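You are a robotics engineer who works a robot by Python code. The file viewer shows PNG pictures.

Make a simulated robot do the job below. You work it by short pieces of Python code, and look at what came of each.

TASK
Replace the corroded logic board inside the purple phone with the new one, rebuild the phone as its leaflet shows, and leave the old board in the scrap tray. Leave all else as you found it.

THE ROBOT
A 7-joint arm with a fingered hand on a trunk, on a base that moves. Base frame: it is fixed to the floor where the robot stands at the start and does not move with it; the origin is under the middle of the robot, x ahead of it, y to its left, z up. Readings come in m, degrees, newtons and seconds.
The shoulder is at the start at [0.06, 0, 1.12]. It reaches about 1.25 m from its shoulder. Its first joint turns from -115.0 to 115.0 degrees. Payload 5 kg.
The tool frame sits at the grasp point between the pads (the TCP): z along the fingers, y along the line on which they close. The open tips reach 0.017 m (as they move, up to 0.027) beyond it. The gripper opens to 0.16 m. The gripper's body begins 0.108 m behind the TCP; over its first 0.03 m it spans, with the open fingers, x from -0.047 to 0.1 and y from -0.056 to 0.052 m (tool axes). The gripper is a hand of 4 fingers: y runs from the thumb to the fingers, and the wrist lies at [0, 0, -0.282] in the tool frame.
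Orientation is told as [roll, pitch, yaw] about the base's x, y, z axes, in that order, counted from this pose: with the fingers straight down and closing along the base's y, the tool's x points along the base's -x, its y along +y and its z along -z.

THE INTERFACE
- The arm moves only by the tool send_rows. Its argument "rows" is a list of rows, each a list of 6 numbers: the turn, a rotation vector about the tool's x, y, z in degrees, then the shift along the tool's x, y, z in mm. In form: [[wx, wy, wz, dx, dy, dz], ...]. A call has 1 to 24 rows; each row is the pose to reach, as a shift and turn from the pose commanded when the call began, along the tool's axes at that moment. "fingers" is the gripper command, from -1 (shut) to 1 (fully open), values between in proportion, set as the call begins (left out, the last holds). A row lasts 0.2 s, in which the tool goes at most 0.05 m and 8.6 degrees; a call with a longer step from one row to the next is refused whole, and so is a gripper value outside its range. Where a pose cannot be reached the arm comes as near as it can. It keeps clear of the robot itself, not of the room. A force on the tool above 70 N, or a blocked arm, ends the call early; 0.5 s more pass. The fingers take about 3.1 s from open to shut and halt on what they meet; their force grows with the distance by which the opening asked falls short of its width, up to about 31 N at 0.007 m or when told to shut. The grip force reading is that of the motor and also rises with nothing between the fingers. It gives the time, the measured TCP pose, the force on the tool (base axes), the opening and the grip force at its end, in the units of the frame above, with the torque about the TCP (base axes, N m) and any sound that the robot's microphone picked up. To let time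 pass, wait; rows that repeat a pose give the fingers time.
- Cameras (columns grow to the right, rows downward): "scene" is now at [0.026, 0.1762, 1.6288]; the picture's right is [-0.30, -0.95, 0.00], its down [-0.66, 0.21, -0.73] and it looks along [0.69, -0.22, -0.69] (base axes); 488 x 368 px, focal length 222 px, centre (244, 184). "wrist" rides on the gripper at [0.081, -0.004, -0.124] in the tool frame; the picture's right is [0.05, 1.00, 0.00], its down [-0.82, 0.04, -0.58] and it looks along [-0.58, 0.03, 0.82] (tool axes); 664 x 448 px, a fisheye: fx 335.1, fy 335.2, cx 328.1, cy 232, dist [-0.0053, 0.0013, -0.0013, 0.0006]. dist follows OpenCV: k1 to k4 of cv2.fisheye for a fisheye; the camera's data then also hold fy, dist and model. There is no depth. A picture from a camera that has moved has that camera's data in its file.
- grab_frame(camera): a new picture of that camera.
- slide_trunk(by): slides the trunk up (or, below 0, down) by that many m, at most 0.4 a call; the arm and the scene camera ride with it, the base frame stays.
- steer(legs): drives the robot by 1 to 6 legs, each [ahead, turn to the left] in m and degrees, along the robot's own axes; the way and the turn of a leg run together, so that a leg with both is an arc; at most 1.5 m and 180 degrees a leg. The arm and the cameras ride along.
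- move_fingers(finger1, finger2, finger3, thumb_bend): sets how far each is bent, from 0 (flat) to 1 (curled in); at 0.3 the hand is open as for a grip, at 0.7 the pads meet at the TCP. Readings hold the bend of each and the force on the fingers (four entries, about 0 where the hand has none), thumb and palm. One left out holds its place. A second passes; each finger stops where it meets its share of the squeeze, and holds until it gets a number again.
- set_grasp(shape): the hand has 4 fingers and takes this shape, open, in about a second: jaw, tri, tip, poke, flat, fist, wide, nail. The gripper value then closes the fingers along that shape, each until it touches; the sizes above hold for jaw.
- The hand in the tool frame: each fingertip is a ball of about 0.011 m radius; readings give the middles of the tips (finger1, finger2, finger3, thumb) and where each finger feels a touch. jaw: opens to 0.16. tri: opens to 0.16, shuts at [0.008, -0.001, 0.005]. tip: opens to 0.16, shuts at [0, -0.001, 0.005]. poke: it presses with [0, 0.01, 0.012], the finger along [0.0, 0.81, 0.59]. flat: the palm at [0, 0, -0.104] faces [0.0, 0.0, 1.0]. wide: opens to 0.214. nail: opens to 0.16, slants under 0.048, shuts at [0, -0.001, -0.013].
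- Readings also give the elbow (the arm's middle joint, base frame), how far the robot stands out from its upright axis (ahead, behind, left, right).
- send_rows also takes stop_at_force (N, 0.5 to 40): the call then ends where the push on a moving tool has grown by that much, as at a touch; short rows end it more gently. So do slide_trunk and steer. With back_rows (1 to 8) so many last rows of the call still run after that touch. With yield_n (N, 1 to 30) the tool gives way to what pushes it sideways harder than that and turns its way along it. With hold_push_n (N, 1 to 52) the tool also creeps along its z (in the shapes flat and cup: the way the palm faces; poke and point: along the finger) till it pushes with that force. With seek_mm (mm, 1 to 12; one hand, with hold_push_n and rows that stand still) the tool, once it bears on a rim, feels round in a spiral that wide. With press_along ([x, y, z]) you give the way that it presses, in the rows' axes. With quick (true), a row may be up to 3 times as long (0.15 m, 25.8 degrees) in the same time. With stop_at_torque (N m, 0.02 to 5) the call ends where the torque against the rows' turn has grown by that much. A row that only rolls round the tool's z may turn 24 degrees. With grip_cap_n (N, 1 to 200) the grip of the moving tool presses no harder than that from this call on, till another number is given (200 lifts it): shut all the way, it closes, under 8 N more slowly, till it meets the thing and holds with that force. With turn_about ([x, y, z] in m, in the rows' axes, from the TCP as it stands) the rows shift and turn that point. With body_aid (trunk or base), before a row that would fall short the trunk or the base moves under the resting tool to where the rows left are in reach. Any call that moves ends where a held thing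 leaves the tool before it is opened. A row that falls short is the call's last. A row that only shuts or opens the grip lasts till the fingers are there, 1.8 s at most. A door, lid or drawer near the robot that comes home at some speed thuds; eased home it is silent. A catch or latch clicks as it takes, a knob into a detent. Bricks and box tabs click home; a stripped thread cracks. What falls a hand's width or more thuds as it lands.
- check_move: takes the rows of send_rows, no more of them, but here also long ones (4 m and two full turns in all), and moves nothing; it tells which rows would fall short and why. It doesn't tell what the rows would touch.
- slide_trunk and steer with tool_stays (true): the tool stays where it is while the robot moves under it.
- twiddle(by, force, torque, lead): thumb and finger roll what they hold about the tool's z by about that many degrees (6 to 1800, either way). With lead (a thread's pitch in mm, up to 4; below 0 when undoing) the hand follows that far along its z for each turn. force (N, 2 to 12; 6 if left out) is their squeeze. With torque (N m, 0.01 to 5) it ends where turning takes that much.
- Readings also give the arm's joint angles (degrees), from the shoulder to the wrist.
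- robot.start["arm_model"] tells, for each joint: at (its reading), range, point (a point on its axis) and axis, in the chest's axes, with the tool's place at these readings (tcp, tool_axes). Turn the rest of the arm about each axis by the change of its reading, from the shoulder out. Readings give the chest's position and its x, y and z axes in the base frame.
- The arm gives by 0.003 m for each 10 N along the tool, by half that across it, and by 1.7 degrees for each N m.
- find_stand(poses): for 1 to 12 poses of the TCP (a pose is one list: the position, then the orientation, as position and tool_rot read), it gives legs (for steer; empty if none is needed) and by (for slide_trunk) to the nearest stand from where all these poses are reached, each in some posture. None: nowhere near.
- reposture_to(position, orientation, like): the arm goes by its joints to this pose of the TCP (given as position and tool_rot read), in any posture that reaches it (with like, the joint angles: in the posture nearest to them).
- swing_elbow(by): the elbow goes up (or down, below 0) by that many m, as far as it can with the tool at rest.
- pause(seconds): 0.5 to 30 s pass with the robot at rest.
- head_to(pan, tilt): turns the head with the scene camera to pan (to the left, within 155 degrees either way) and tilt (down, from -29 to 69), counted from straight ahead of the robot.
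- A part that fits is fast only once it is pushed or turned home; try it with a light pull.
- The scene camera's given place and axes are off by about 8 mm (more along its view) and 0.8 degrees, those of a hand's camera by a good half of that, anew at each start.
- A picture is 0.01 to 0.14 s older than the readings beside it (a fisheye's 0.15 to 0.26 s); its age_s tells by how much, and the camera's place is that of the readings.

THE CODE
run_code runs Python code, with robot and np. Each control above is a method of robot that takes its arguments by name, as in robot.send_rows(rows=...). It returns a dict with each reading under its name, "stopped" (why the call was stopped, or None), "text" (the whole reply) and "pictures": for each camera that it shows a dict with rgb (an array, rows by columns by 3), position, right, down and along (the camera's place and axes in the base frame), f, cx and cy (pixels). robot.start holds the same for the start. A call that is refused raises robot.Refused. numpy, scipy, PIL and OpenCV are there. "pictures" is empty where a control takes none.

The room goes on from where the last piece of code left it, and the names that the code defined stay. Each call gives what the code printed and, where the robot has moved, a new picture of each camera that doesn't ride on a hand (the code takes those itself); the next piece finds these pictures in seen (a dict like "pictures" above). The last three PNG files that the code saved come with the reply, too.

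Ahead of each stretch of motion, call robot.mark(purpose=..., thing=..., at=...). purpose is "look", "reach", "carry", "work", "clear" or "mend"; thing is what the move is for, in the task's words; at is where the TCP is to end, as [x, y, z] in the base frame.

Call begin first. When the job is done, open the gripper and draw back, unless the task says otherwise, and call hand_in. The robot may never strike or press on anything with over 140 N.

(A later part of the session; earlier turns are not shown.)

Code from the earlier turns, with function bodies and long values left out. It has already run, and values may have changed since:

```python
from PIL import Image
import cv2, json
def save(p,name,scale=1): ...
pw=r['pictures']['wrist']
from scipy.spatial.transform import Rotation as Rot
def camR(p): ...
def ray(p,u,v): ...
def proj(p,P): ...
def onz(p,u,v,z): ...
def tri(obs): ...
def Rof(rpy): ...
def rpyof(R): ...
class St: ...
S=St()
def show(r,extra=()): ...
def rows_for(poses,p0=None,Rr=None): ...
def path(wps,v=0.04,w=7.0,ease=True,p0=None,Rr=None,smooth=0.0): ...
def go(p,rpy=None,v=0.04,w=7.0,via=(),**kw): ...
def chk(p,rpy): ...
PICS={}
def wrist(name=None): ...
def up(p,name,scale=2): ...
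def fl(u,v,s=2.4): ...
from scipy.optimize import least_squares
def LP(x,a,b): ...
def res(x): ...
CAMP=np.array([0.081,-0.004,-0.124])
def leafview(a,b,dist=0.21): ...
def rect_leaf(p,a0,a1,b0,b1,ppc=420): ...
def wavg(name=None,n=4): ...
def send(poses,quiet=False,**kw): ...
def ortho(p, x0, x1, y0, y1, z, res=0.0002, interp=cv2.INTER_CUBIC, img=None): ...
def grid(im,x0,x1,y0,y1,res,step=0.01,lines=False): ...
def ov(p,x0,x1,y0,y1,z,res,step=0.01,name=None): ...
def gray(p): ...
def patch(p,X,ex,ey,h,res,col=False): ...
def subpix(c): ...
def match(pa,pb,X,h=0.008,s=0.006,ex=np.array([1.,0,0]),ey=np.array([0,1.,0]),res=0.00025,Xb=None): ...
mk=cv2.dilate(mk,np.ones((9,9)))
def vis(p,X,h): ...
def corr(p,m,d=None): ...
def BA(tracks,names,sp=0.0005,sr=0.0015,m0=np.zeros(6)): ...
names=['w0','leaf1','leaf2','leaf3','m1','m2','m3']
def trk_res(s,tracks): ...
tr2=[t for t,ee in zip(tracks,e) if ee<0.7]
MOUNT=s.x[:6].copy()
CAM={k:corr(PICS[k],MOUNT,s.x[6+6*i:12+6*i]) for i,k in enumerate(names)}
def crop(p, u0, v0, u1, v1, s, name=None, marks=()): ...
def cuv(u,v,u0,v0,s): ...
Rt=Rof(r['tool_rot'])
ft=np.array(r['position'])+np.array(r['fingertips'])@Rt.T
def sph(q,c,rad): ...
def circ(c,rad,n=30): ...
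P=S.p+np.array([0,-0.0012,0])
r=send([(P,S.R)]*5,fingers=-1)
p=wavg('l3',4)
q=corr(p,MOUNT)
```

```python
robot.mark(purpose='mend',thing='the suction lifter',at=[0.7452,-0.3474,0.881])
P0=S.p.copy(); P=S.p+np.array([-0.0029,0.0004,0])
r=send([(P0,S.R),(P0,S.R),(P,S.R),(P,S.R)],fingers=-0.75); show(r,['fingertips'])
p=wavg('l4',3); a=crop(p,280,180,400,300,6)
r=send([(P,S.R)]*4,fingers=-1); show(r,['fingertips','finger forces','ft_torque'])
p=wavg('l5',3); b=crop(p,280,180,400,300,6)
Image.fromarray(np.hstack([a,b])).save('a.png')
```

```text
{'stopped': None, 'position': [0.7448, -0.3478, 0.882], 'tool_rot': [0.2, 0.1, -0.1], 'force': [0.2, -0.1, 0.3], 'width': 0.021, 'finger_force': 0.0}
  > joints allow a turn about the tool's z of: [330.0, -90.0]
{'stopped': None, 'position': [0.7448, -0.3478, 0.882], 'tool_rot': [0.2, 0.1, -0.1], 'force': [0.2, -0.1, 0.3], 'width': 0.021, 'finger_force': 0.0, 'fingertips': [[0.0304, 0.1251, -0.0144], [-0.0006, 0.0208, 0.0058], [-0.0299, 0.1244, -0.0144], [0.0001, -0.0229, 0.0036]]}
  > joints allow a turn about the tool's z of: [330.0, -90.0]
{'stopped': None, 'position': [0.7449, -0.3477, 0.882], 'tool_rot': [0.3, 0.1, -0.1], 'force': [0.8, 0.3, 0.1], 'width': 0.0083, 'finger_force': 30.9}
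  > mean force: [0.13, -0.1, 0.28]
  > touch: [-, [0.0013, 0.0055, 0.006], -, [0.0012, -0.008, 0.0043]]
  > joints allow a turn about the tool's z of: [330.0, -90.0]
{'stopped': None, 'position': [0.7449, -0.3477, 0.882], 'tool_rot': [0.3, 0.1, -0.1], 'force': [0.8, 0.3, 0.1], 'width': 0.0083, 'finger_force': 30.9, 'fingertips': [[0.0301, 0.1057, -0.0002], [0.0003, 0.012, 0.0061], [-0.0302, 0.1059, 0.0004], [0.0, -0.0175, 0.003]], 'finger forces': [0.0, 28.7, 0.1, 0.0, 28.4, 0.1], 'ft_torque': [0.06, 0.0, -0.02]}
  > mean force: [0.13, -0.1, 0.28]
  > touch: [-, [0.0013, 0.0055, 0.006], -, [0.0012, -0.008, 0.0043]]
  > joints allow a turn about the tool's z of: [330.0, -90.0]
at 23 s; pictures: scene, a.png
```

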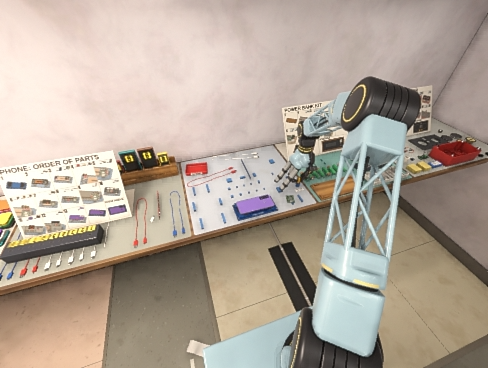

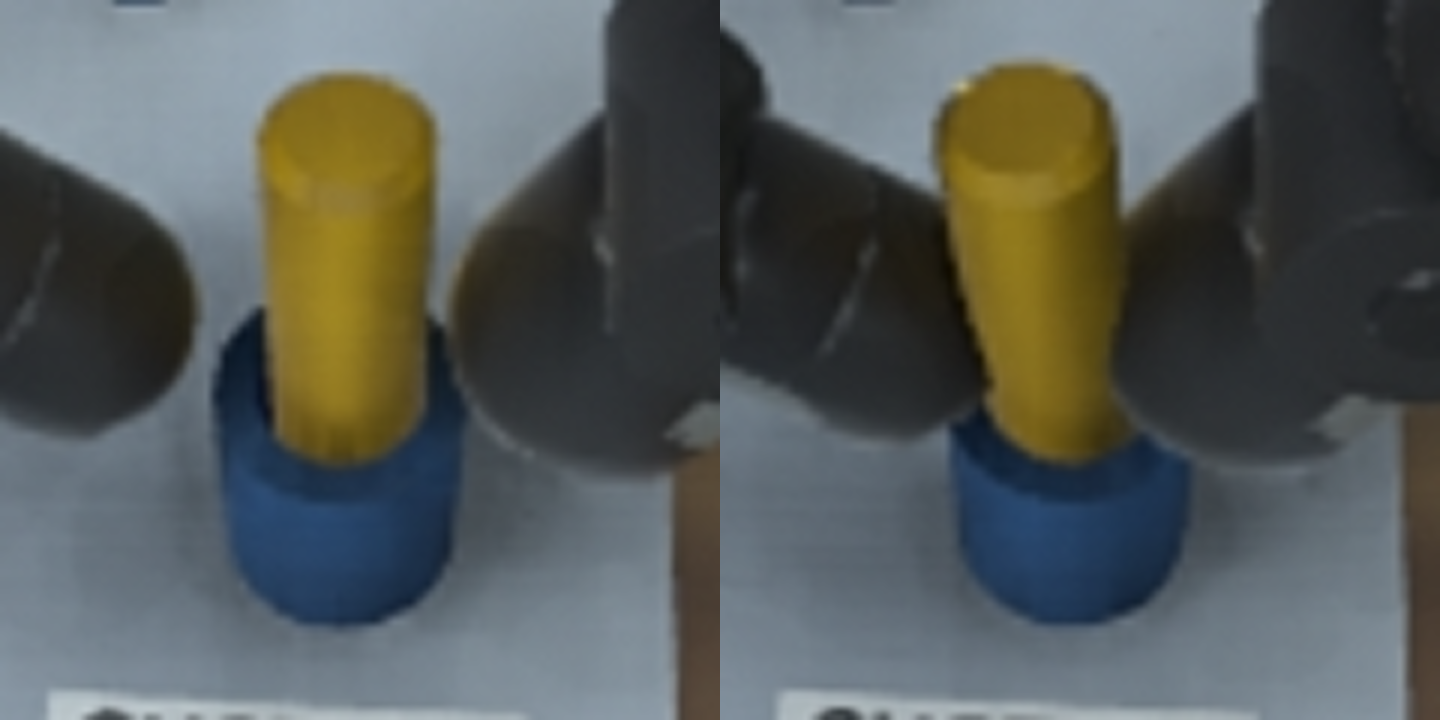

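```python
robot.mark(purpose='carry',thing='the suction lifter',at=[0.7452,-0.3474,0.925])
S.lifter_pose=(S.p.copy(),S.R.copy())
r=go(S.p+np.array([0,0,0.042]),v=0.008); show(r,['fingertips','finger forces','ft_torque'])
p=wavg('l6',6); crop(p,260,180,420,340,7,'a.png'); up(p,'w.png',2.4)
```

```text
{'stopped': None, 'position': [0.7441, -0.3469, 0.9226], 'tool_rot': [0.2, 0.1, -0.1], 'force': [-0.6, 0.3, 1.0], 'width': 0.0083, 'finger_force': 30.7}
  > touch: [-, [0.0009, 0.0046, 0.005], -, [0.0007, -0.0072, 0.0041]]
  > joints allow a turn about the tool's z of: [320.0, -90.0]
{'stopped': None, 'position': [0.7441, -0.3469, 0.9226], 'tool_rot': [0.2, 0.1, -0.1], 'force': [-0.6, 0.3, 1.0], 'width': 0.0083, 'finger_force': 30.7, 'fingertips': [[0.0302, 0.1052, 0.0], [0.0003, 0.012, 0.0061], [-0.0298, 0.1057, -0.0003], [0.0, -0.0175, 0.003]], 'finger forces': [0.1, 28.5, 0.0, 0.0, 28.7, 0.1], 'ft_torque': [0.01, -0.04, 0.0]}
  > touch: [-, [0.0009, 0.0046, 0.005], -, [0.0007, -0.0072, 0.0041]]
  > joints allow a turn about the tool's z of: [320.0, -90.0]
at 25 s; pictures: scene, a.png, w.png
```

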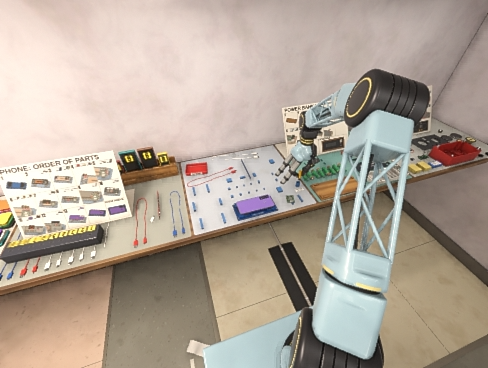

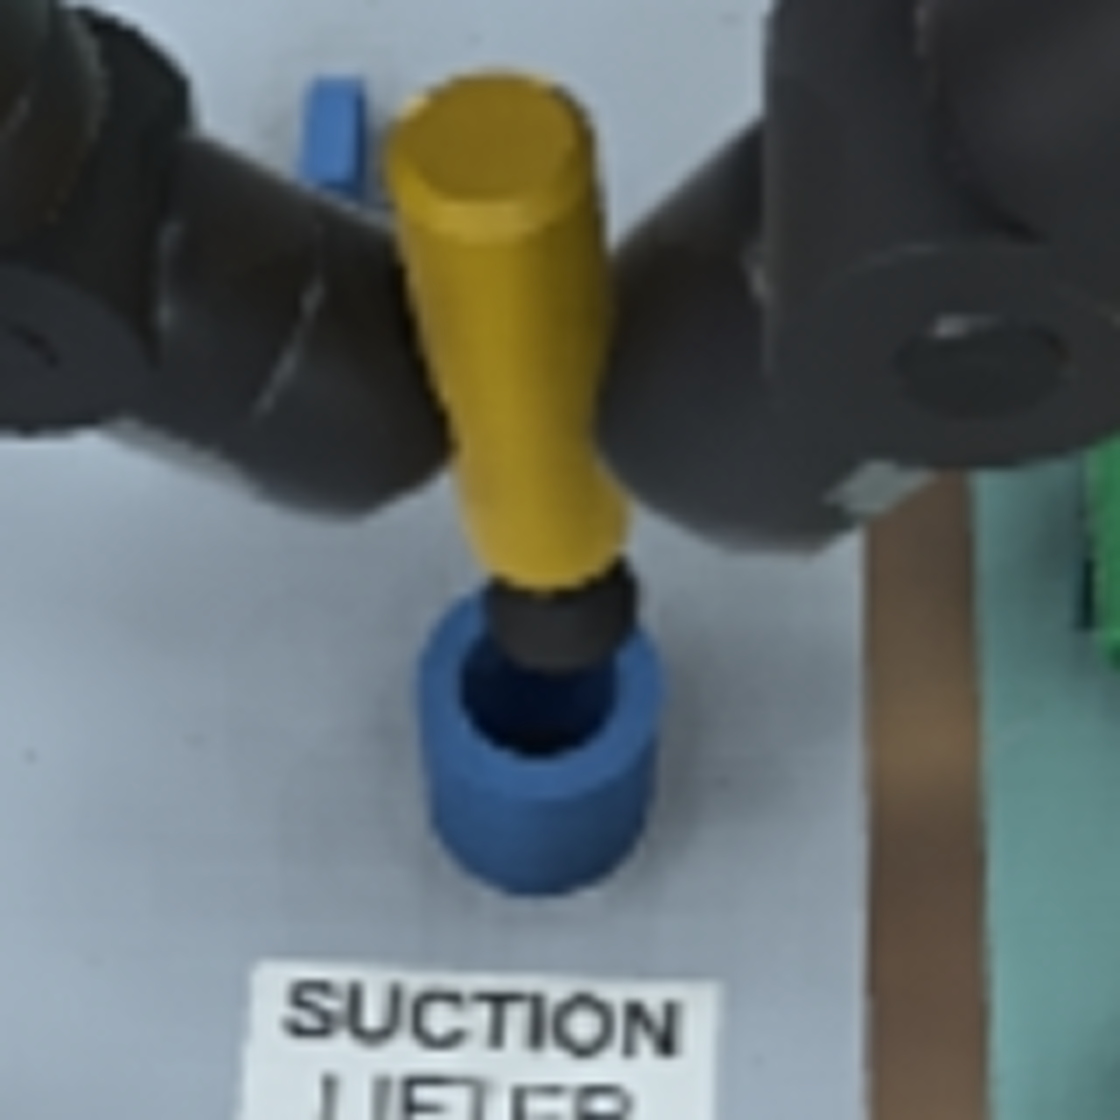

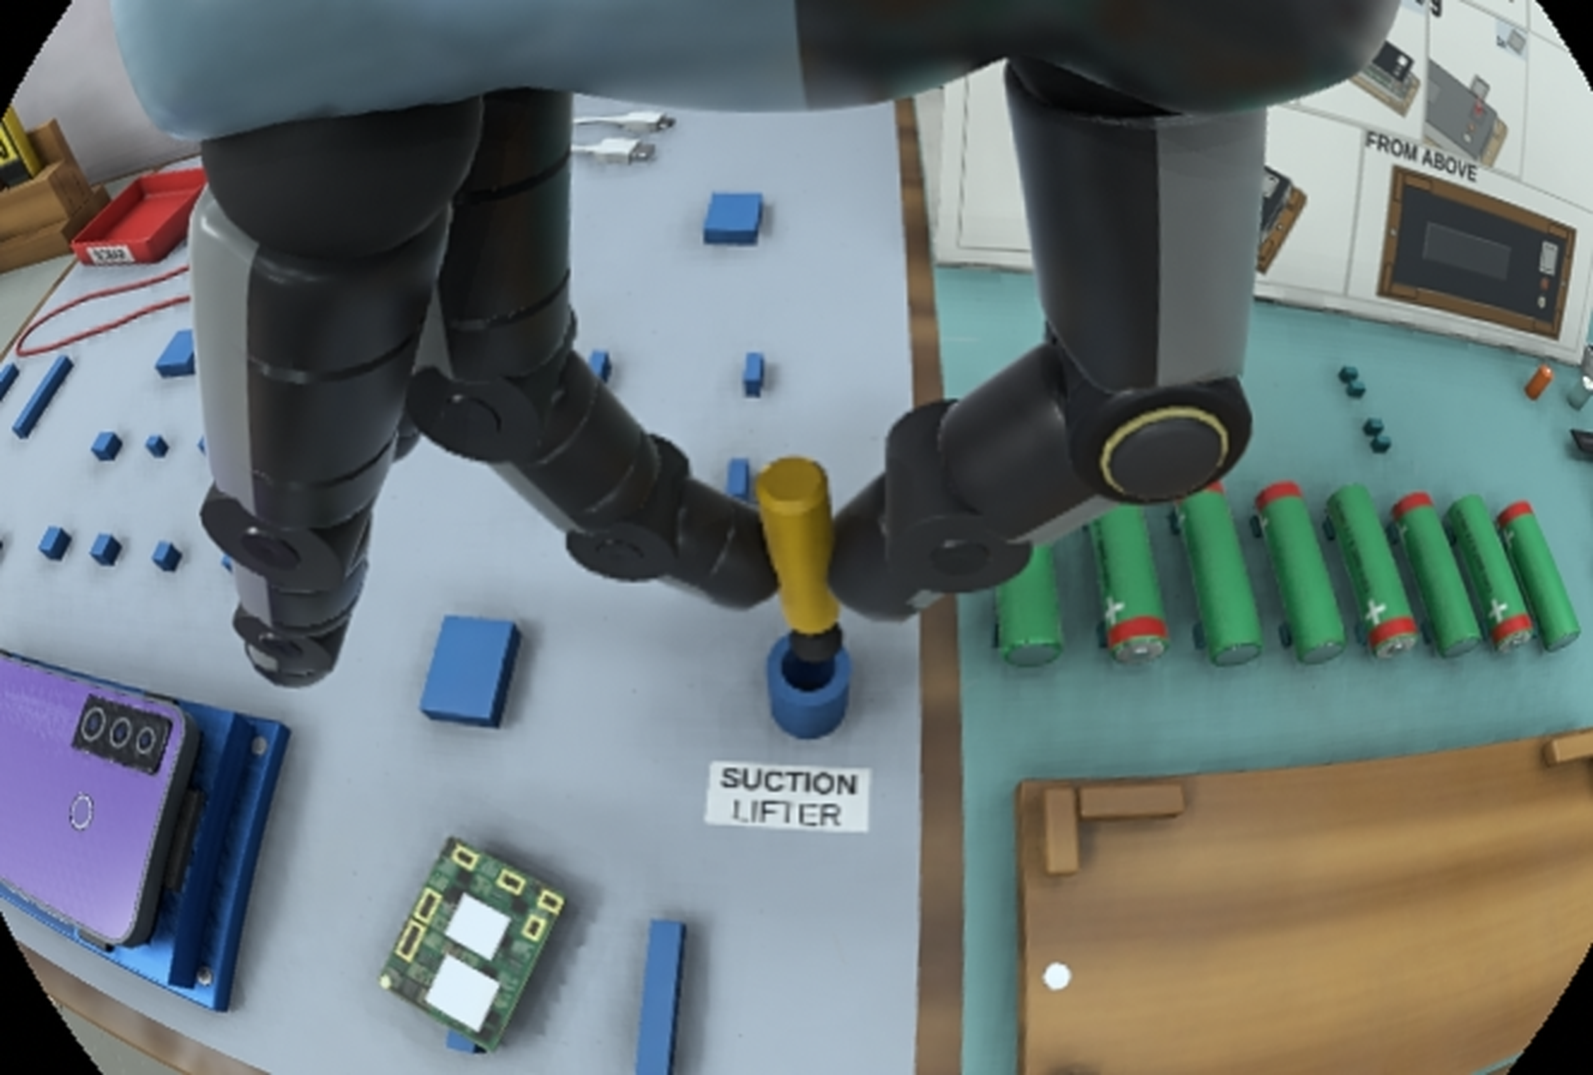

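```python
# hand masks for the new pictures
def handmask(p):
    g=p['rgb'].astype(int); dark=(g.max(-1)<105)&(g.max(-1)-g.min(-1)<28)
    return dark
mk_jaw=mk.copy()
def polymask(polys):
    m=np.zeros((448,664),np.uint8)
    for pl in polys: cv2.fillPoly(m,[np.array([fl(u,v) for u,v in pl]).astype(np.int32)],1)
    return m
mk_tip=polymask([[(100,0),(1410,0),(1390,70),(1275,120),(1265,470),(1200,520),(1040,590),(920,630),(855,635),(850,670),(785,670),(770,620),(720,620),(560,585),(480,480),(420,470),(385,530),(355,670),(300,700),(235,680),(190,530),(175,200),(180,150),(120,110)],]) 
hole=polymask([[(585,120),(995,115),(1030,330),(930,385),(870,430),(850,500),(835,450),(750,445),(745,495),(700,470),(690,425),(590,345)]])
mk_tip=mk_tip*(1-hole)
MASK={k:mk_jaw for k in names}; MASK['l6']=mk_tip; MASK['l1']=np.maximum(cv2.dilate(mk_tip,np.ones((31,31))),mk_jaw); MASK['l2']=MASK['l1']
def vis(p,X,h,m):
    uv=proj(p,X+np.array([[0,0,0],[h,h,0],[h,-h,0],[-h,h,0],[-h,-h,0]]))
    return all(5<u<658 and 5<v<442 and m[int(v),int(u)]==0 for u,v in uv)
for k in ['l1','l2','l6']: CAM[k]=corr(PICS[k],MOUNT)
feats=[((0.6699,-0.1332,0.8704),'m2',.008),((0.6975,-0.1257,0.8715),'m2',.007),((0.6975,-0.141,0.8715),'m2',.007),((0.6975,-0.153,0.8715),'m2',.007),
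((0.716,-0.331,0.8364),'m3',.012),((0.716,-0.353,0.8364),'m3',.012),((0.6704,-0.2656,0.8475),'m3',.009),((0.6522,-0.2639,0.8474),'m3',.009),((0.6859,-0.2735,0.8462),'m3',.007),((0.666,-0.2485,0.8464),'m3',.008),((0.632,-0.07,0.846),'m2',.008),((0.632,-0.10,0.846),'m2',.008),
((0.7105,-0.180,0.8465),'m3',.004),((0.635,-0.180,0.8465),'m3',.004),((0.618,-0.378,0.8364),'m3',.008),((0.618,0.205,0.8364),'m1',.008)]
tr3=[t for t in tr2 if 'm3' not in t[1]]
views=['w0','m1','m2','m3','l1','l2','l6']
for X,ref,h in feats:
    X=np.array(X); t={ref:proj(CAM[ref],X)}; scs=[]
    for k in views:
        if k!=ref and vis(CAM[k],X,h*0.7,MASK[k]):
            Y,sc=match(CAM[ref],CAM[k],X,h,0.004); scs.append((k,round(float(sc),2),np.round((Y-X)[:2]*1000,1)))
            if sc>0.6: t[k]=proj(CAM[k],Y)
    print(X,scs)
    if len(t)>1: tr3.append((X,t))
names2=names+['l1','l2','l6']
s=BA(tr3,names2,0.0006,0.002,MOUNT); print(np.round(trk_res(s,tr3),2))
print('mount',np.degrees(s.x[:3]),s.x[3:6]*1000)
d=s.x[6:66].reshape(-1,6); print(np.c_[np.degrees(d[:,:3]),d[:,3:]*1000]); print(s.x[66:].reshape(-1,3)[-16:])
```

```text
[ 0.6699 -0.1332  0.8704] [('w0', 0.23, array([-0.6,  2. ])), ('m1', 0.32, array([-0.1, -0.1])), ('m3', 0.69, array([0.1, 0. ])), ('l1', 0.6, array([ 1.1, -0.2])), ('l6', 0.58, array([-0.1,  2.1]))]
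[ 0.6975 -0.1257  0.8715] [('w0', -1.0, array([ 4. , -3.3])), ('m1', 0.61, array([ 0. , -0.4])), ('l1', 0.78, array([1.4, 0.3])), ('l6', 0.74, array([0.6, 2.7]))]
[ 0.6975 -0.141   0.8715] [('w0', -1.0, array([4., 0.])), ('m1', 0.25, array([ 0. , -0.4])), ('l1', 0.57, array([ 1.3, -0. ])), ('l2', 0.58, array([ 0.3, -3.2])), ('l6', 0.62, array([0.5, 2.2]))]
[ 0.6975 -0.153   0.8715] [('w0', -1.0, array([4. , 2.3])), ('m1', 0.12, array([-0.1, -0.4])), ('l1', 0.54, array([ 1.1, -0.1])), ('l2', 0.44, array([ 0.1, -3.1])), ('l6', 0.54, array([0.4, 2. ]))]
[ 0.716  -0.331   0.8364] [('m1', 0.83, array([-0.1, -0. ])), ('m2', 0.93, array([-0. ,  0.1])), ('l1', 0.82, array([ 0.9, -0.3])), ('l2', 0.83, array([-0.2,  0. ])), ('l6', 0.86, array([ 0.6, -0.1]))]
[ 0.716  -0.353   0.8364] [('m1', 0.84, array([-0.2, -0.2])), ('m2', 0.94, array([0. , 0.1])), ('l1', 0.82, array([ 0.7, -0.5])), ('l2', 0.81, array([-0.2,  0.2])), ('l6', 0.8, array([ 0.5, -0.4]))]
[ 0.6704 -0.2656  0.8475] [('m1', 0.85, array([-0.1, -0.1])), ('m2', 0.88, array([-0.1,  0.1])), ('l1', 0.9, array([ 0.8, -0.1])), ('l2', 0.88, array([ 0.4, -0.7])), ('l6', 0.89, array([-0.1,  0.7]))]
[ 0.6522 -0.2639  0.8474] [('m1', 0.84, array([0. , 0.1])), ('m2', 0.94, array([ 0., -0.])), ('l1', 0.96, array([ 0.8, -0.1])), ('l2', 0.95, array([ 0.7, -0.8])), ('l6', 0.96, array([-0.2,  0.7]))]
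[ 0.6859 -0.2735  0.8462] [('m1', 0.53, array([-0.3, -0.5])), ('m2', 0.92, array([-0.1, -0. ])), ('l1', 0.72, array([ 0.8, -0.2])), ('l2', 0.72, array([ 0.2, -0.6])), ('l6', 0.74, array([0.1, 0.6]))]
[ 0.666  -0.2485  0.8464] [('m1', 0.33, array([1.9, 3.8])), ('m2', 0.69, array([0., 0.])), ('l1', 0.91, array([ 0.8, -0.1])), ('l2', 0.87, array([ 0.5, -1. ])), ('l6', 0.92, array([-0.1,  0.9]))]
[ 0.632 -0.07   0.846] [('w0', 0.43, array([-3.1,  1. ])), ('m1', 0.89, array([-0.1, -0.2])), ('m3', 0.71, array([-0.2,  0.4]))]
[ 0.632 -0.1    0.846] [('w0', -1.0, array([-3.,  4.])), ('m1', 0.88, array([-0. ,  0.1])), ('m3', 0.57, array([-0.2,  0. ])), ('l1', 0.58, array([1.1, 3.6])), ('l6', 0.54, array([-0.4,  2.6]))]
[ 0.7105 -0.18    0.8465] [('w0', 0.66, array([-0.1,  2.2])), ('m1', 0.51, array([3.6, 2.5])), ('m2', 0.74, array([-0.6,  0.1])), ('l1', 0.84, array([ 0.7, -1.3])), ('l6', 0.87, array([0.1, 0.2]))]
[ 0.635  -0.18    0.8465] [('w0', -1.0, array([-4. , -3.3])), ('m1', 0.07, array([2.5, 1.6])), ('m2', 0.67, array([0.3, 0.8])), ('l1', 0.73, array([ 0.9, -0.7])), ('l2', -1.0, array([-2., -4.])), ('l6', 0.63, array([-0.3, -0.2]))]
[ 0.618  -0.378   0.8364] [('m2', 0.99, array([0.1, 0.5]))]
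[0.618  0.205  0.8364] [('w0', -1.0, array([0.5, 4. ])), ('m2', 0.99, array([0.1, 1.3]))]
[0.24 0.05 0.05 0.17 0.   0.09 0.05 0.04 0.05 0.01 0.08 0.06 0.04 0.02 0.12 0.06 0.07 0.01 0.01 0.08 0.06 0.02 0.04 0.06 0.01 0.06 0.07 0.39 0.06
 0.09 0.04 0.03 0.01 0.06 0.01 0.05 0.18 0.07 0.1  0.13 0.14 0.1  0.07 0.19 0.08 0.   0.42 0.56 0.09 0.02]
mount [0.1675 0.2283 0.1278] [  0.1312  -0.2631 -12.9481]
[[-0.0251 -0.0125  0.0155  0.0115  0.0021  0.0965]
 [-0.1383  0.2661 -0.0873 -1.9287 -1.3321 -0.2959]
 [ 0.1283  0.0101  0.088   0.6308  0.3318 -0.2352]
 [ 0.0452 -0.1477 -0.0212  0.0769  0.1622  0.9372]
 [ 0.1214 -0.0191  0.0483  0.1542  0.5362 -0.1945]
 [-0.1093 -0.0036  0.0137 -0.0002 -0.6821  0.6112]
 [-0.0513  0.0583 -0.0529 -0.1483  0.2586 -0.469 ]
 [ 0.0304 -0.0121  0.0489 -0.2958  0.145   0.0142]
 [-0.0213 -0.0014  0.0428 -0.175  -0.4039  2.5904]
 [ 0.0391 -0.0198 -0.0365  0.4713  0.0862 -1.623 ]]
[[ 0.9044  0.5119  1.0352]
 [ 0.6632 -0.1341  0.8768]
 [ 0.6909 -0.1265  0.8784]
 [ 0.6909 -0.1418  0.8783]
 [ 0.709  -0.3316  0.8439]
 [ 0.7089 -0.3536  0.844 ]
 [ 0.6635 -0.2663  0.855 ]
 [ 0.6453 -0.2647  0.855 ]
 [ 0.6789 -0.2742  0.8538]
 [ 0.6591 -0.2493  0.8539]
 [ 0.625  -0.0707  0.8524]
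 [ 0.6251 -0.1008  0.8522]
 [ 0.7035 -0.181   0.8523]
 [ 0.6282 -0.1806  0.8522]
 [ 0.6112 -0.3785  0.8443]
 [ 0.6111  0.2054  0.8432]]
at 25 s; pictures: none, as the robot has not moved
```

```python
for k in ['w0','leaf1','leaf2','leaf3','m1','m2','m3','l1','l2','l3','l4','l5','l6']:
    q=PICS[k]; print(k,q.get('tcp'),q.get('rot'),q['position'],q['along'],q['right'],q['age_s'])
for l in S.log: print(l[0][0],l[2]['position'],l[2]['clock'],l[2]['joint angles'],l[2]['chest position'])
```

```text
w0 None None [0.4809 0.2963 1.1988] [ 0.5779  0.0292 -0.8156] [-0.0516  0.9987 -0.0008] 0.187
leaf1 [0.7375, 0.7006, 0.9987] [-0.2, -27.7, -0.1] [0.6079 0.6967 1.0719] [ 0.8906  0.0274 -0.4539] [-0.0444  0.9987 -0.0266] 0.212
leaf2 [0.7848, 0.7453, 1.0073] [0.0, -27.3, 0.1] [0.6535 0.7415 1.0815] [ 0.8863  0.0298 -0.4622] [-0.0466  0.9986 -0.025 ] 0.21
leaf3 [0.84, 0.5715, 1.028] [-0.1, -26.0, 0.0] [0.7106 0.567  1.1032] [ 0.8756  0.0304 -0.4821] [-0.0476  0.9986 -0.0237] 0.197
m1 [0.6986, 0.0613, 1.0013] [0.2, 10.0, -0.2] [0.6389 0.0562 1.1379] [ 0.4286  0.03   -0.9029] [-0.0475  0.9988  0.0106] 0.199
m2 [0.6992, -0.102, 0.9629] [0.1, 10.0, -0.2] [ 0.64   -0.1053  1.0983] [ 0.4264  0.03   -0.904 ] [-0.047   0.9988  0.0111] 0.211
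m3 [0.699, -0.3008, 0.9713] [0.3, 0.1, 0.0] [ 0.6182 -0.3041  1.096 ] [ 0.5745  0.0331 -0.8178] [-0.0516  0.9987  0.0041] 0.205
l1 [0.7464, -0.3465, 0.9207] [0.2, 0.1, -0.1] [ 0.6652 -0.3516  1.0441] [ 0.5752  0.0305 -0.8175] [-0.0495  0.9987  0.0023] 0.212
l2 [0.7472, -0.3464, 0.8797] [0.2, 0.2, -0.1] [ 0.6655 -0.3498  1.0052] [ 0.5738  0.0307 -0.8185] [-0.0496  0.9988  0.0027] 0.208
l3 [0.7486, -0.3481, 0.8812] [0.2, 0.1, -0.1] [ 0.6666 -0.352   1.0052] [ 0.5757  0.0292 -0.8171] [-0.0498  0.9987  0.0006] 0.217
l4 [0.7448, -0.3478, 0.882] [0.2, 0.1, -0.1] [ 0.6629 -0.3503  1.0055] [ 0.5761  0.0298 -0.8169] [-0.0502  0.9988  0.0009] 0.21
l5 [0.7449, -0.3477, 0.882] [0.3, 0.1, -0.1] [ 0.663  -0.3503  1.0055] [ 0.5759  0.0311 -0.817 ] [-0.0502  0.9987  0.0025] 0.187
l6 [0.7441, -0.3469, 0.9226] [0.2, 0.1, -0.1] [ 0.6618 -0.3519  1.0479] [ 0.5757  0.0307 -0.817 ] [-0.0504  0.9987  0.002 ] 0.197
[0.74 0.7  1.  ] [0.7375, 0.7006, 0.9987] 2.7 [-46.4, 56.9, 13.2, 53.0, -39.1, 58.6, -20.5] [-0.0003, -0.0, 1.1199]
[0.8544 0.8125 1.0219] [0.7848, 0.7453, 1.0073] 4.2 [-49.3, 76.6, 21.8, 11.5, -43.4, 76.7, -34.4] [-0.0003, 0.0005, 1.1196]
[0.839  0.5712 1.0268] [0.84, 0.5715, 1.028] 6.1 [-33.5, 53.0, 16.2, 57.1, -36.8, 55.7, -31.6] [-0.0003, 0.0006, 1.1201]
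[0.7  0.06 1.  ] [0.6986, 0.0613, 1.0013] 9.3 [13.7, 33.7, 25.8, 96.0, -13.5, 63.7, -73.2] [0.0002, -0.0001, 1.121]
[ 0.7  -0.1   0.96] [0.6992, -0.102, 0.9629] 10.8 [24.6, 36.2, 22.5, 96.3, -15.8, 60.7, -85.7] [0.0004, -0.0001, 1.121]
[ 0.7  -0.3   0.97] [0.699, -0.3008, 0.9713] 12.5 [40.5, 36.4, 21.6, 93.8, -15.6, 53.1, -103.2] [0.0004, -0.0004, 1.121]
[ 0.7481 -0.3474  0.918 ] [0.7467, -0.3467, 0.9206] 15.2 [39.5, 45.8, 19.9, 83.3, -17.5, 54.2, -104.8] [0.0004, -0.0003, 1.121]
[ 0.748  -0.3465  0.881 ] [0.7472, -0.3464, 0.8797] 17.5 [39.0, 48.3, 19.1, 84.1, -18.3, 51.0, -104.0] [0.0003, -0.0001, 1.121]
[ 0.748  -0.3477  0.881 ] [0.7486, -0.3481, 0.8812] 18.9 [39.0, 48.3, 19.1, 83.9, -18.3, 51.0, -104.1] [0.0004, -0.0003, 1.121]
[ 0.7451 -0.3473  0.881 ] [0.7448, -0.3478, 0.882] 20.9 [39.2, 48.0, 19.1, 84.5, -18.3, 50.7, -104.1] [0.0003, -0.0001, 1.121]
[ 0.7451 -0.3473  0.881 ] [0.7449, -0.3477, 0.882] 22.8 [39.2, 48.0, 19.2, 84.5, -18.3, 50.7, -104.2] [0.0003, -0.0002, 1.121]
[ 0.7451 -0.3473  0.923 ] [0.7441, -0.3469, 0.9226] 24.7 [39.7, 45.3, 20.0, 83.8, -17.4, 54.1, -104.9] [0.0002, -0.0001, 1.121]
at 25 s; pictures: none, as the robot has not moved
```

```python
p=wavg('l7',6)
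def flow(pa,pb,uvs,h=14,s=8):
    out=[]
    for u,v in uvs:
        u,v=[int(round(a)) for a in fl(u,v)]
        T=pa['rgb'][v-h:v+h+1,u-h:u+h+1];I=pb['rgb'][v-h-s:v+h+s+1,u-h-s:u+h+s+1]
        i,j,sc=subpix(cv2.matchTemplate(I,T,cv2.TM_CCOEFF_NORMED)); out.append((-(i-s),-(j-s)))
    return np.round(out,2).tolist()
print(flow(PICS['l6'],PICS['l7'],[(790,795),(470,930),(120,735),(735,215),(1460,250),(1300,560)]))
up(PICS['l2'],'a.png',2.4)
for k in ['l3','l4','l5']: print(k,flow(PICS['l2'],PICS[k],[(780,820),(400,980),(730,175),(1500,200),(1380,560)]))
```

```text
[[0.01, -0.01], [0.0, 0.0], [0.0, 0.02], [-0.0, -0.01], [0.13, 0.0], [0.01, 0.04]]
l3 [[-2.68, 0.21], [-4.03, 0.3], [-1.15, -0.64], [2.97, 0.97], [-0.06, -0.03]]
l4 [[-2.73, -5.37], [-3.89, -5.66], [-1.11, -2.21], [-1.76, -2.06], [-1.07, -3.42]]
l5 [[-0.64, -5.78], [-1.92, -5.35], [-0.02, -2.66], [-2.12, -2.9], [-0.01, -4.96]]
at 25 s; pictures: a.png
```

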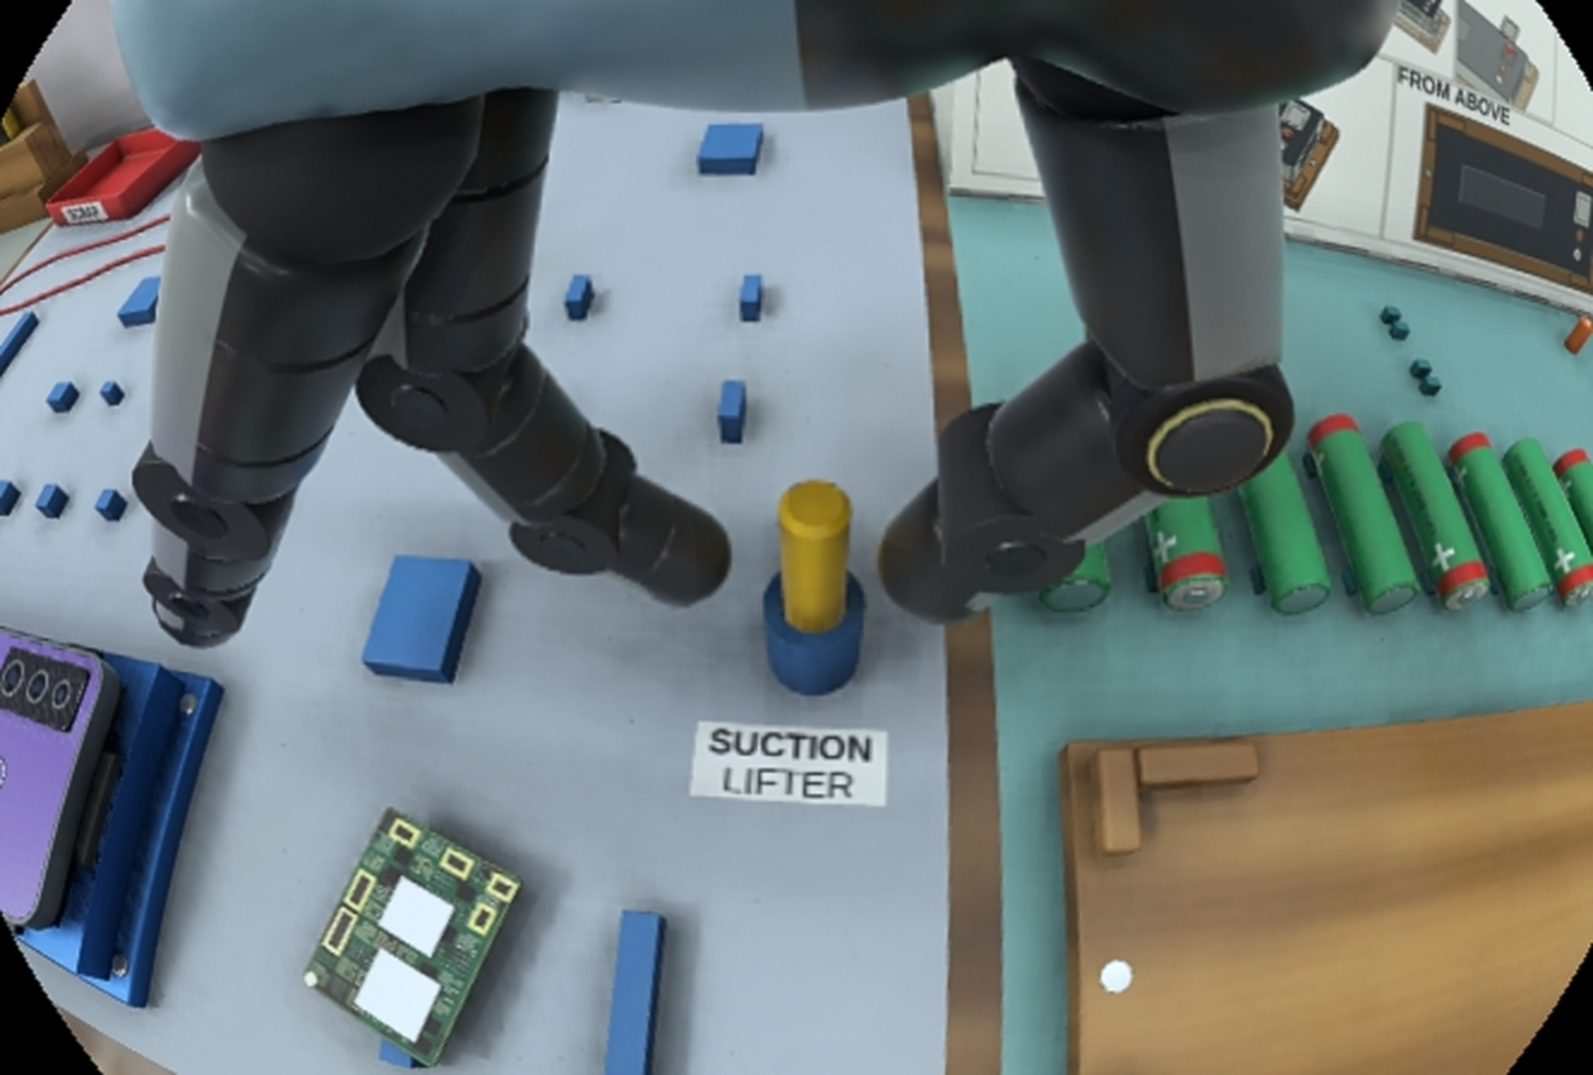

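```python
from scipy.ndimage import map_coordinates, gaussian_filter
CAM0=dict(position=np.zeros(3),right=np.array([1.,0,0]),down=np.array([0,1.,0]),along=np.array([0,0,1.]),f=335.1,fy=335.2,cx=328.1,cy=232.0,dist=pw['dist'],model='fisheye')
# nominal camera in the tool frame
Rs_=[Rof(PICS[k]['rot']).T@camR(PICS[k]) for k in ['leaf1','leaf2','leaf3','m1','m2','m3','l1','l2','l3','l4','l5','l6']]
RTC=Rot.from_matrix(Rs_).mean().as_matrix(); PTC=CAMP.copy(); print(RTC)
def mkcam(p,pos,R):
    q=dict(p); q['position']=np.array(pos,float); q['right'],q['down'],q['along']=np.array(R).T; return q
def toolcam(p): return mkcam(p,PTC,RTC)
def yellow(p):
    g=p['rgb'].astype(np.float32); return ((g[...,0]+g[...,1])/2-g[...,2])/(g.mean(-1)+40)
def basis(a):
    e1=np.cross([0,1,0],a);e1/=np.linalg.norm(e1);return e1,np.cross(a,e1)
def rod_pts(cam,top,a,r,Ly,ch=0.001):
    """silhouette samples of the yellow part; top: middle of top face, a: axis toward the tip. returns 3D points and inner partners"""
    e1,e2=basis(a); c=cam['position']; out=[];inn=[]
    v=c-top; v-=a*(v@a); D=np.linalg.norm(v); v/=D; w=np.cross(a,v)
    for sg in (1,-1):
        n=v*r/D+sg*w*np.sqrt(1-(r/D)**2)
        for t in np.r_[np.linspace(0.003,0.010,5),np.linspace(Ly-0.008,Ly-0.003,3)]:
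            out.append(top+a*t+n*r);inn.append(top+a*t+n*r*0.8)
    for th in np.radians(np.linspace(-50,50,7)):
        n=-v*np.cos(th)+w*np.sin(th); out.append(top+a*ch+n*r); inn.append(top+a*ch+n*r*.8)
    for th in np.radians(np.linspace(-50,50,7)):
        n=v*np.cos(th)+w*np.sin(th); out.append(top+a*Ly+n*r); inn.append(top+a*Ly+n*r*.8)
    return np.array(out),np.array(inn)
def edge_find(img,uv,n,rng=3.0,sign=-1):
    t=np.arange(-rng,rng+.01,0.1); P=uv[:,None,:]+t[None,:,None]*n[:,None,:]
    pr=map_coordinates(img,[P[...,1],P[...,0]],order=3,mode='nearest'); g=sign*np.gradient(gaussian_filter(pr,(0,4)),axis=1)*10
    i=g.argmax(1); return uv+t[i][:,None]*n,g.max(1)
def fit_rod(p,x0,r,Ly,free=(0,1,2,3,4),use=None,prior=None,iters=(5,3,2)):
    cam=toolcam(p); Y=yellow(p); x=np.array(list(x0)+[r,Ly],float)
    def geom(x):
        a=np.array([x[3],x[4],1]);a/=np.linalg.norm(a);return rod_pts(cam,x[:3],a,x[5],x[6])
    for rng in iters:
        o,i=geom(x); uv=proj(cam,o); n=uv-proj(cam,i); n/=np.linalg.norm(n,axis=1)[:,None]
        m,g=edge_find(Y,uv,n,rng); ok=g>0.05
        if use is not None: ok&=use
        def res(z):
            y=x.copy();y[list(free)]=z; rr=((proj(cam,geom(y)[0])-m)*n).sum(1)[ok]/0.2
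            return np.r_[rr,prior(y)] if prior else rr
        s=least_squares(res,x[list(free)],loss='soft_l1',x_scale=0.001); x[list(free)]=s.x
    return x,s.fun[:ok.sum()]*0.2,geom(x)[0]
p=PICS['l7']
# start from the two ends seen in the picture
cam=toolcam(p)
o,d=ray(cam,*cuv(492,135,260,180,7)); top=o+d*(0.0015-o[0])/d[0]; print('top',top)
o,d=ray(cam,*cuv(550,592,260,180,7)); yb=o+d*(0.0075-o[0])/d[0]; print('yellow end',yb)
o,d=ray(cam,*cuv(560,672,260,180,7)); cb=o+d*(0.0075-o[0])/d[0]; print('cup end',cb)
x,f,pts=fit_rod(p,list(top)+[0,-0.1],0.006,yb[2]-top[2],free=(1,2,4,5,6)); print(x,np.round(f,2))
crop(cam,280,180,400,300,9,'a.png',[pts])
use=np.ones(30,bool);use[23:]=False
for k in ['l2','l4']:
    c2=toolcam(PICS[k]); o,d=ray(c2,*(cuv(597,297,240,160,6) if k=='l2' else cuv(347,122,280,180,6))); t2=o+d*((-0.0014 if k=='l2' else 0.0015)-o[0])/d[0]; 
    x2,f,pts=fit_rod(PICS[k],list(t2)+[0,0],0.006,0.035,free=(1,2,4,5),use=use); print(k,x2,np.round(f,2))
```

```text
[[ 0.0519 -0.8152 -0.5769]
 [ 0.9986  0.0431  0.0291]
 [ 0.0012 -0.5776  0.8163]]
top [ 0.0015  0.002  -0.0221]
yellow end [ 0.0075 -0.0019  0.021 ]
cup end [ 0.0075 -0.0028  0.0341]
[ 0.0015  0.0022 -0.0214  0.     -0.085   0.0056  0.0444] [-0.77 -0.37  0.24  0.04 -1.65  0.32  0.02  0.13 -0.04  0.05  0.15 -0.46 -0.26  1.2   0.99  0.29 -0.19  0.03  0.03 -0.09 -0.02  0.34 -0.   -0.74
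 -0.3   0.03  0.24  0.34 -0.17  0.  ]
l2 [-0.0014 -0.0016 -0.0107  0.     -0.0028  0.0062  0.035 ] [-0.19  0.01  0.21  0.32  0.22 -1.15 -0.95 -0.95  0.31  0.21  0.31  0.1   0.1  -1.13 -1.23 -1.34 -0.01 -0.21 -0.02 -0.23  0.27  0.08  0.18]
l4 [ 0.0015 -0.001  -0.0203  0.     -0.013   0.0057  0.035 ] [ 0.14  0.26  0.27  0.09  0.   -1.17 -1.16 -1.14  0.24  0.12  0.11 -0.01  0.18 -0.84 -1.16 -1.07 -0.06  0.13  0.11 -0.11 -0.13  0.05  0.04]
at 25 s; pictures: a.png
```

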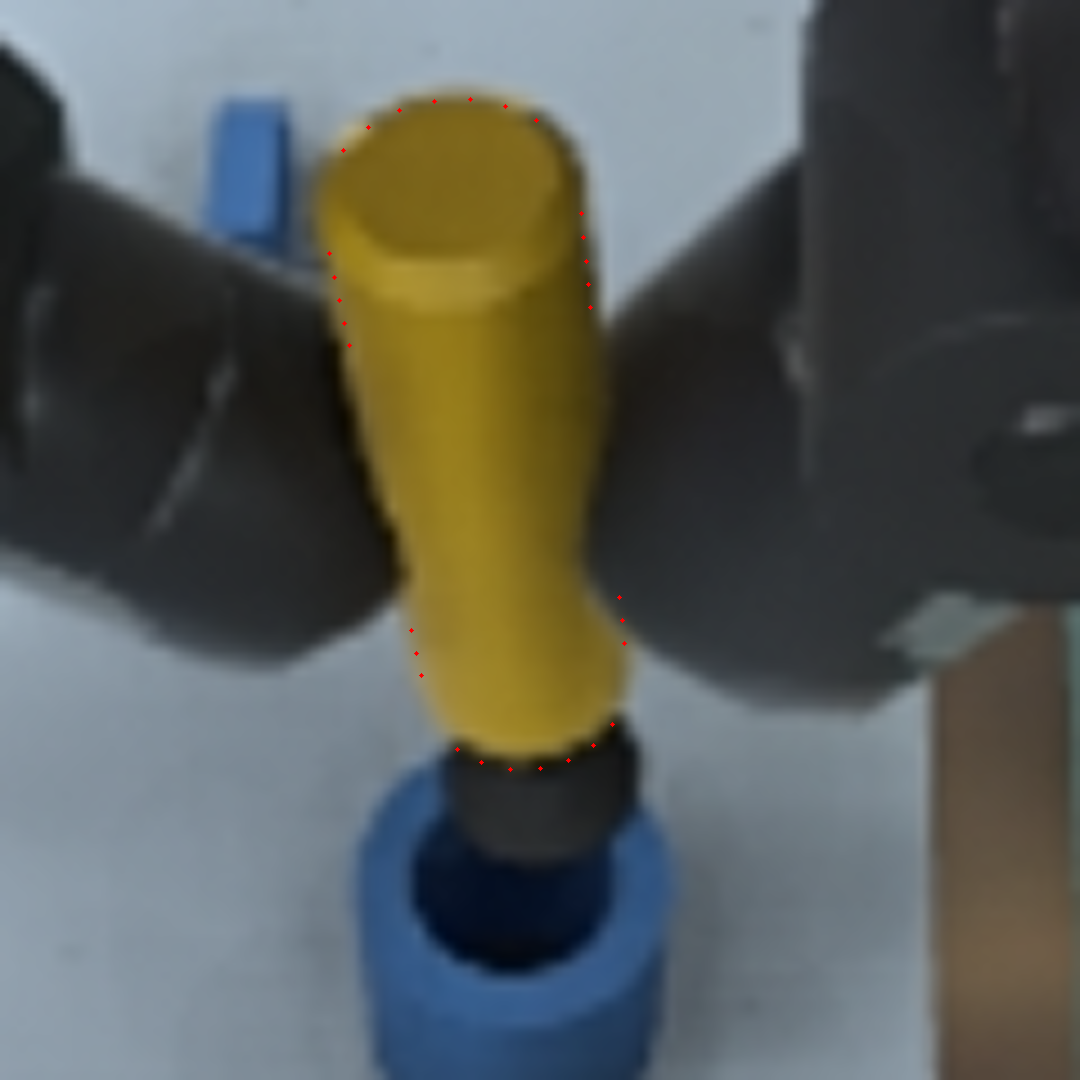

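```python
MOUNT=s.x[:6].copy()
CAM={k:corr(PICS[k],MOUNT,s.x[6+6*i:12+6*i]) for i,k in enumerate(names2)}
def toolcam(p): return corr(mkcam(p,PTC,RTC),MOUNT)
def rgbf(p):
    if 'cf' not in p:
        from scipy.ndimage import spline_filter
        p['cf']=[spline_filter(p['rgb'][...,c].astype(np.float64),3) for c in range(3)]
    return p['cf']
def prof(p,uv,n,t):
    P=uv[:,None,:]+t[None,:,None]*n[:,None,:]
    return np.stack([map_coordinates(c,[P[...,1],P[...,0]],order=3,prefilter=False,mode='nearest') for c in rgbf(p)],-1)
def edge_rgb(p,uv,n,rng=3.0,wcol=None):
    t=np.arange(-rng-1,rng+1.01,0.1); pr=gaussian_filter(prof(p,uv,n,t),(0,4,0)); g=np.gradient(pr,axis=1)*10
    g=np.linalg.norm(g,axis=-1) if wcol is None else (g*np.reshape(wcol,(-1,1,3))).sum(-1)
    g=g[:,10:-10];t=t[10:-10]; i=g.argmax(1); gm=g.max(1)*((i>0)&(i<len(t)-1))
    return uv+t[i][:,None]*n,gm
def rod_pts(cam,top,a,r,Ly,L,rc,ch=0.0015):
    e1,e2=basis(a); c=cam['position']; out=[];inn=[]
    v=c-top; v-=a*(v@a); D=np.linalg.norm(v); v/=D; w=np.cross(a,v)
    for sg in (1,-1):
        n=v*r/D+sg*w*np.sqrt(1-(r/D)**2)
        for t in np.r_[np.linspace(0.002,0.008,4),np.linspace(Ly-0.005,Ly-0.001,3)]:
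            out.append(top+a*t+n*r);inn.append(top+a*t+n*r*0.8)
    for th in np.radians(np.linspace(-40,40,7)):
        n=-v*np.cos(th)+w*np.sin(th); out.append(top+a*ch+n*r); inn.append(top+a*ch+n*r*.8)
    for th in np.radians(np.linspace(-45,45,7)):
        n=v*np.cos(th)+w*np.sin(th); out.append(top+a*Ly+n*r); inn.append(top+a*Ly+n*r*.8)
    for th in np.radians(np.linspace(-80,80,11)):
        n=v*np.cos(th)+w*np.sin(th); out.append(top+a*L+n*rc); inn.append(top+a*L+n*rc*.8)
    return np.array(out),np.array(inn)
def fit_rod(p,x0,free,use=None,prior=None,iters=(4,2.5,1.5)):
    cam=toolcam(p); x=np.array(x0,float)
    def geom(x):
        a=np.array([x[3],x[4],1]);a/=np.linalg.norm(a);return rod_pts(cam,x[:3],a,*x[5:9])
    for rng in iters:
        o,i=geom(x); uv=proj(cam,o); n=uv-proj(cam,i); n/=np.linalg.norm(n,axis=1)[:,None]
        m,g=edge_rgb(p,uv[:28],n[:28],rng,np.tile([-0.6,-0.4,0.3],(28,1))*np.r_[[0]*21,[1]*7][:,None]+np.tile([-0.5,-0.3,0.8],(28,1))*np.r_[[1]*21,[0]*7][:,None])
        m2,g2=edge_rgb(p,uv[28:],n[28:],rng); m=np.r_[m,m2]; g=np.r_[g,g2]; ok=g>8
        if use is not None: ok&=use
        def res(z):
            y=x.copy();y[list(free)]=z; rr=((proj(cam,geom(y)[0])-m)*n).sum(1)[ok]/0.2
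            return np.r_[rr,prior(y)] if prior else rr
        s=least_squares(res,x[list(free)],loss='soft_l1',x_scale=0.001); x[list(free)]=s.x
    f=np.full(len(ok),np.nan); f[ok]=s.fun[:ok.sum()]*0.2
    return x,f,geom(x)[0]
p=PICS['l7']; cam=toolcam(p)
o,d=ray(cam,*cuv(492,135,260,180,7)); top=o+d*(0.0015-o[0])/d[0]; print('top',top)
x,f,pts=fit_rod(p,list(top)+[0,-0.085,0.006,0.047,0.060,0.006],(1,2,4,5,6,7,8)); print(x,np.round(f,2)); ROD=x.copy()
crop(cam,280,180,400,300,9,'a.png',[pts])
use=np.ones(39,bool);use[21:]=False;use[[4,5,6,11,12,13]]=False
c2=toolcam(PICS['l4']); o,d=ray(c2,*cuv(347,122,280,180,6)); t2=o+d*(0.0015-o[0])/d[0]
x2,f,pts=fit_rod(PICS['l4'],list(t2)+[0,0,0.006,0.047,0.06,0.006],(1,2,4,5),use=use); print(x2,np.round(f,2))
ov(CAM['m1'],0.60,1.0,-0.08,0.22,0.852,0.0003,0.02,'b.png')
```

```text
top [ 0.0015  0.0028 -0.022 ]
[ 0.0015  0.0032 -0.0217  0.     -0.0818  0.0063  0.0479  0.0623  0.0066] [-0.33  0.06  0.16 -0.25 -0.02 -0.02  0.18 -0.15 -0.14  0.26 -0.04   nan  1.32  0.32 -0.39 -0.    0.19  0.09 -0.1   0.21 -0.48 -0.24 -0.17 -0.2
  0.17  0.25 -0.06  0.34  0.37  0.03 -0.33 -0.59  0.12  0.3   0.06 -0.3   0.03  0.15 -0.21]
[ 0.0015 -0.0004 -0.0205  0.     -0.0211  0.0063  0.047   0.06    0.006 ] [-0.15 -0.07  0.21 -0.1    nan   nan   nan  0.06  0.18 -0.   -0.09   nan   nan   nan -0.14 -0.04  0.07 -0.22 -0.    0.21  0.13   nan   nan   nan
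   nan   nan   nan   nan   nan   nan   nan   nan   nan   nan   nan   nan   nan   nan   nan]
at 25 s; pictures: a.png, b.png
```

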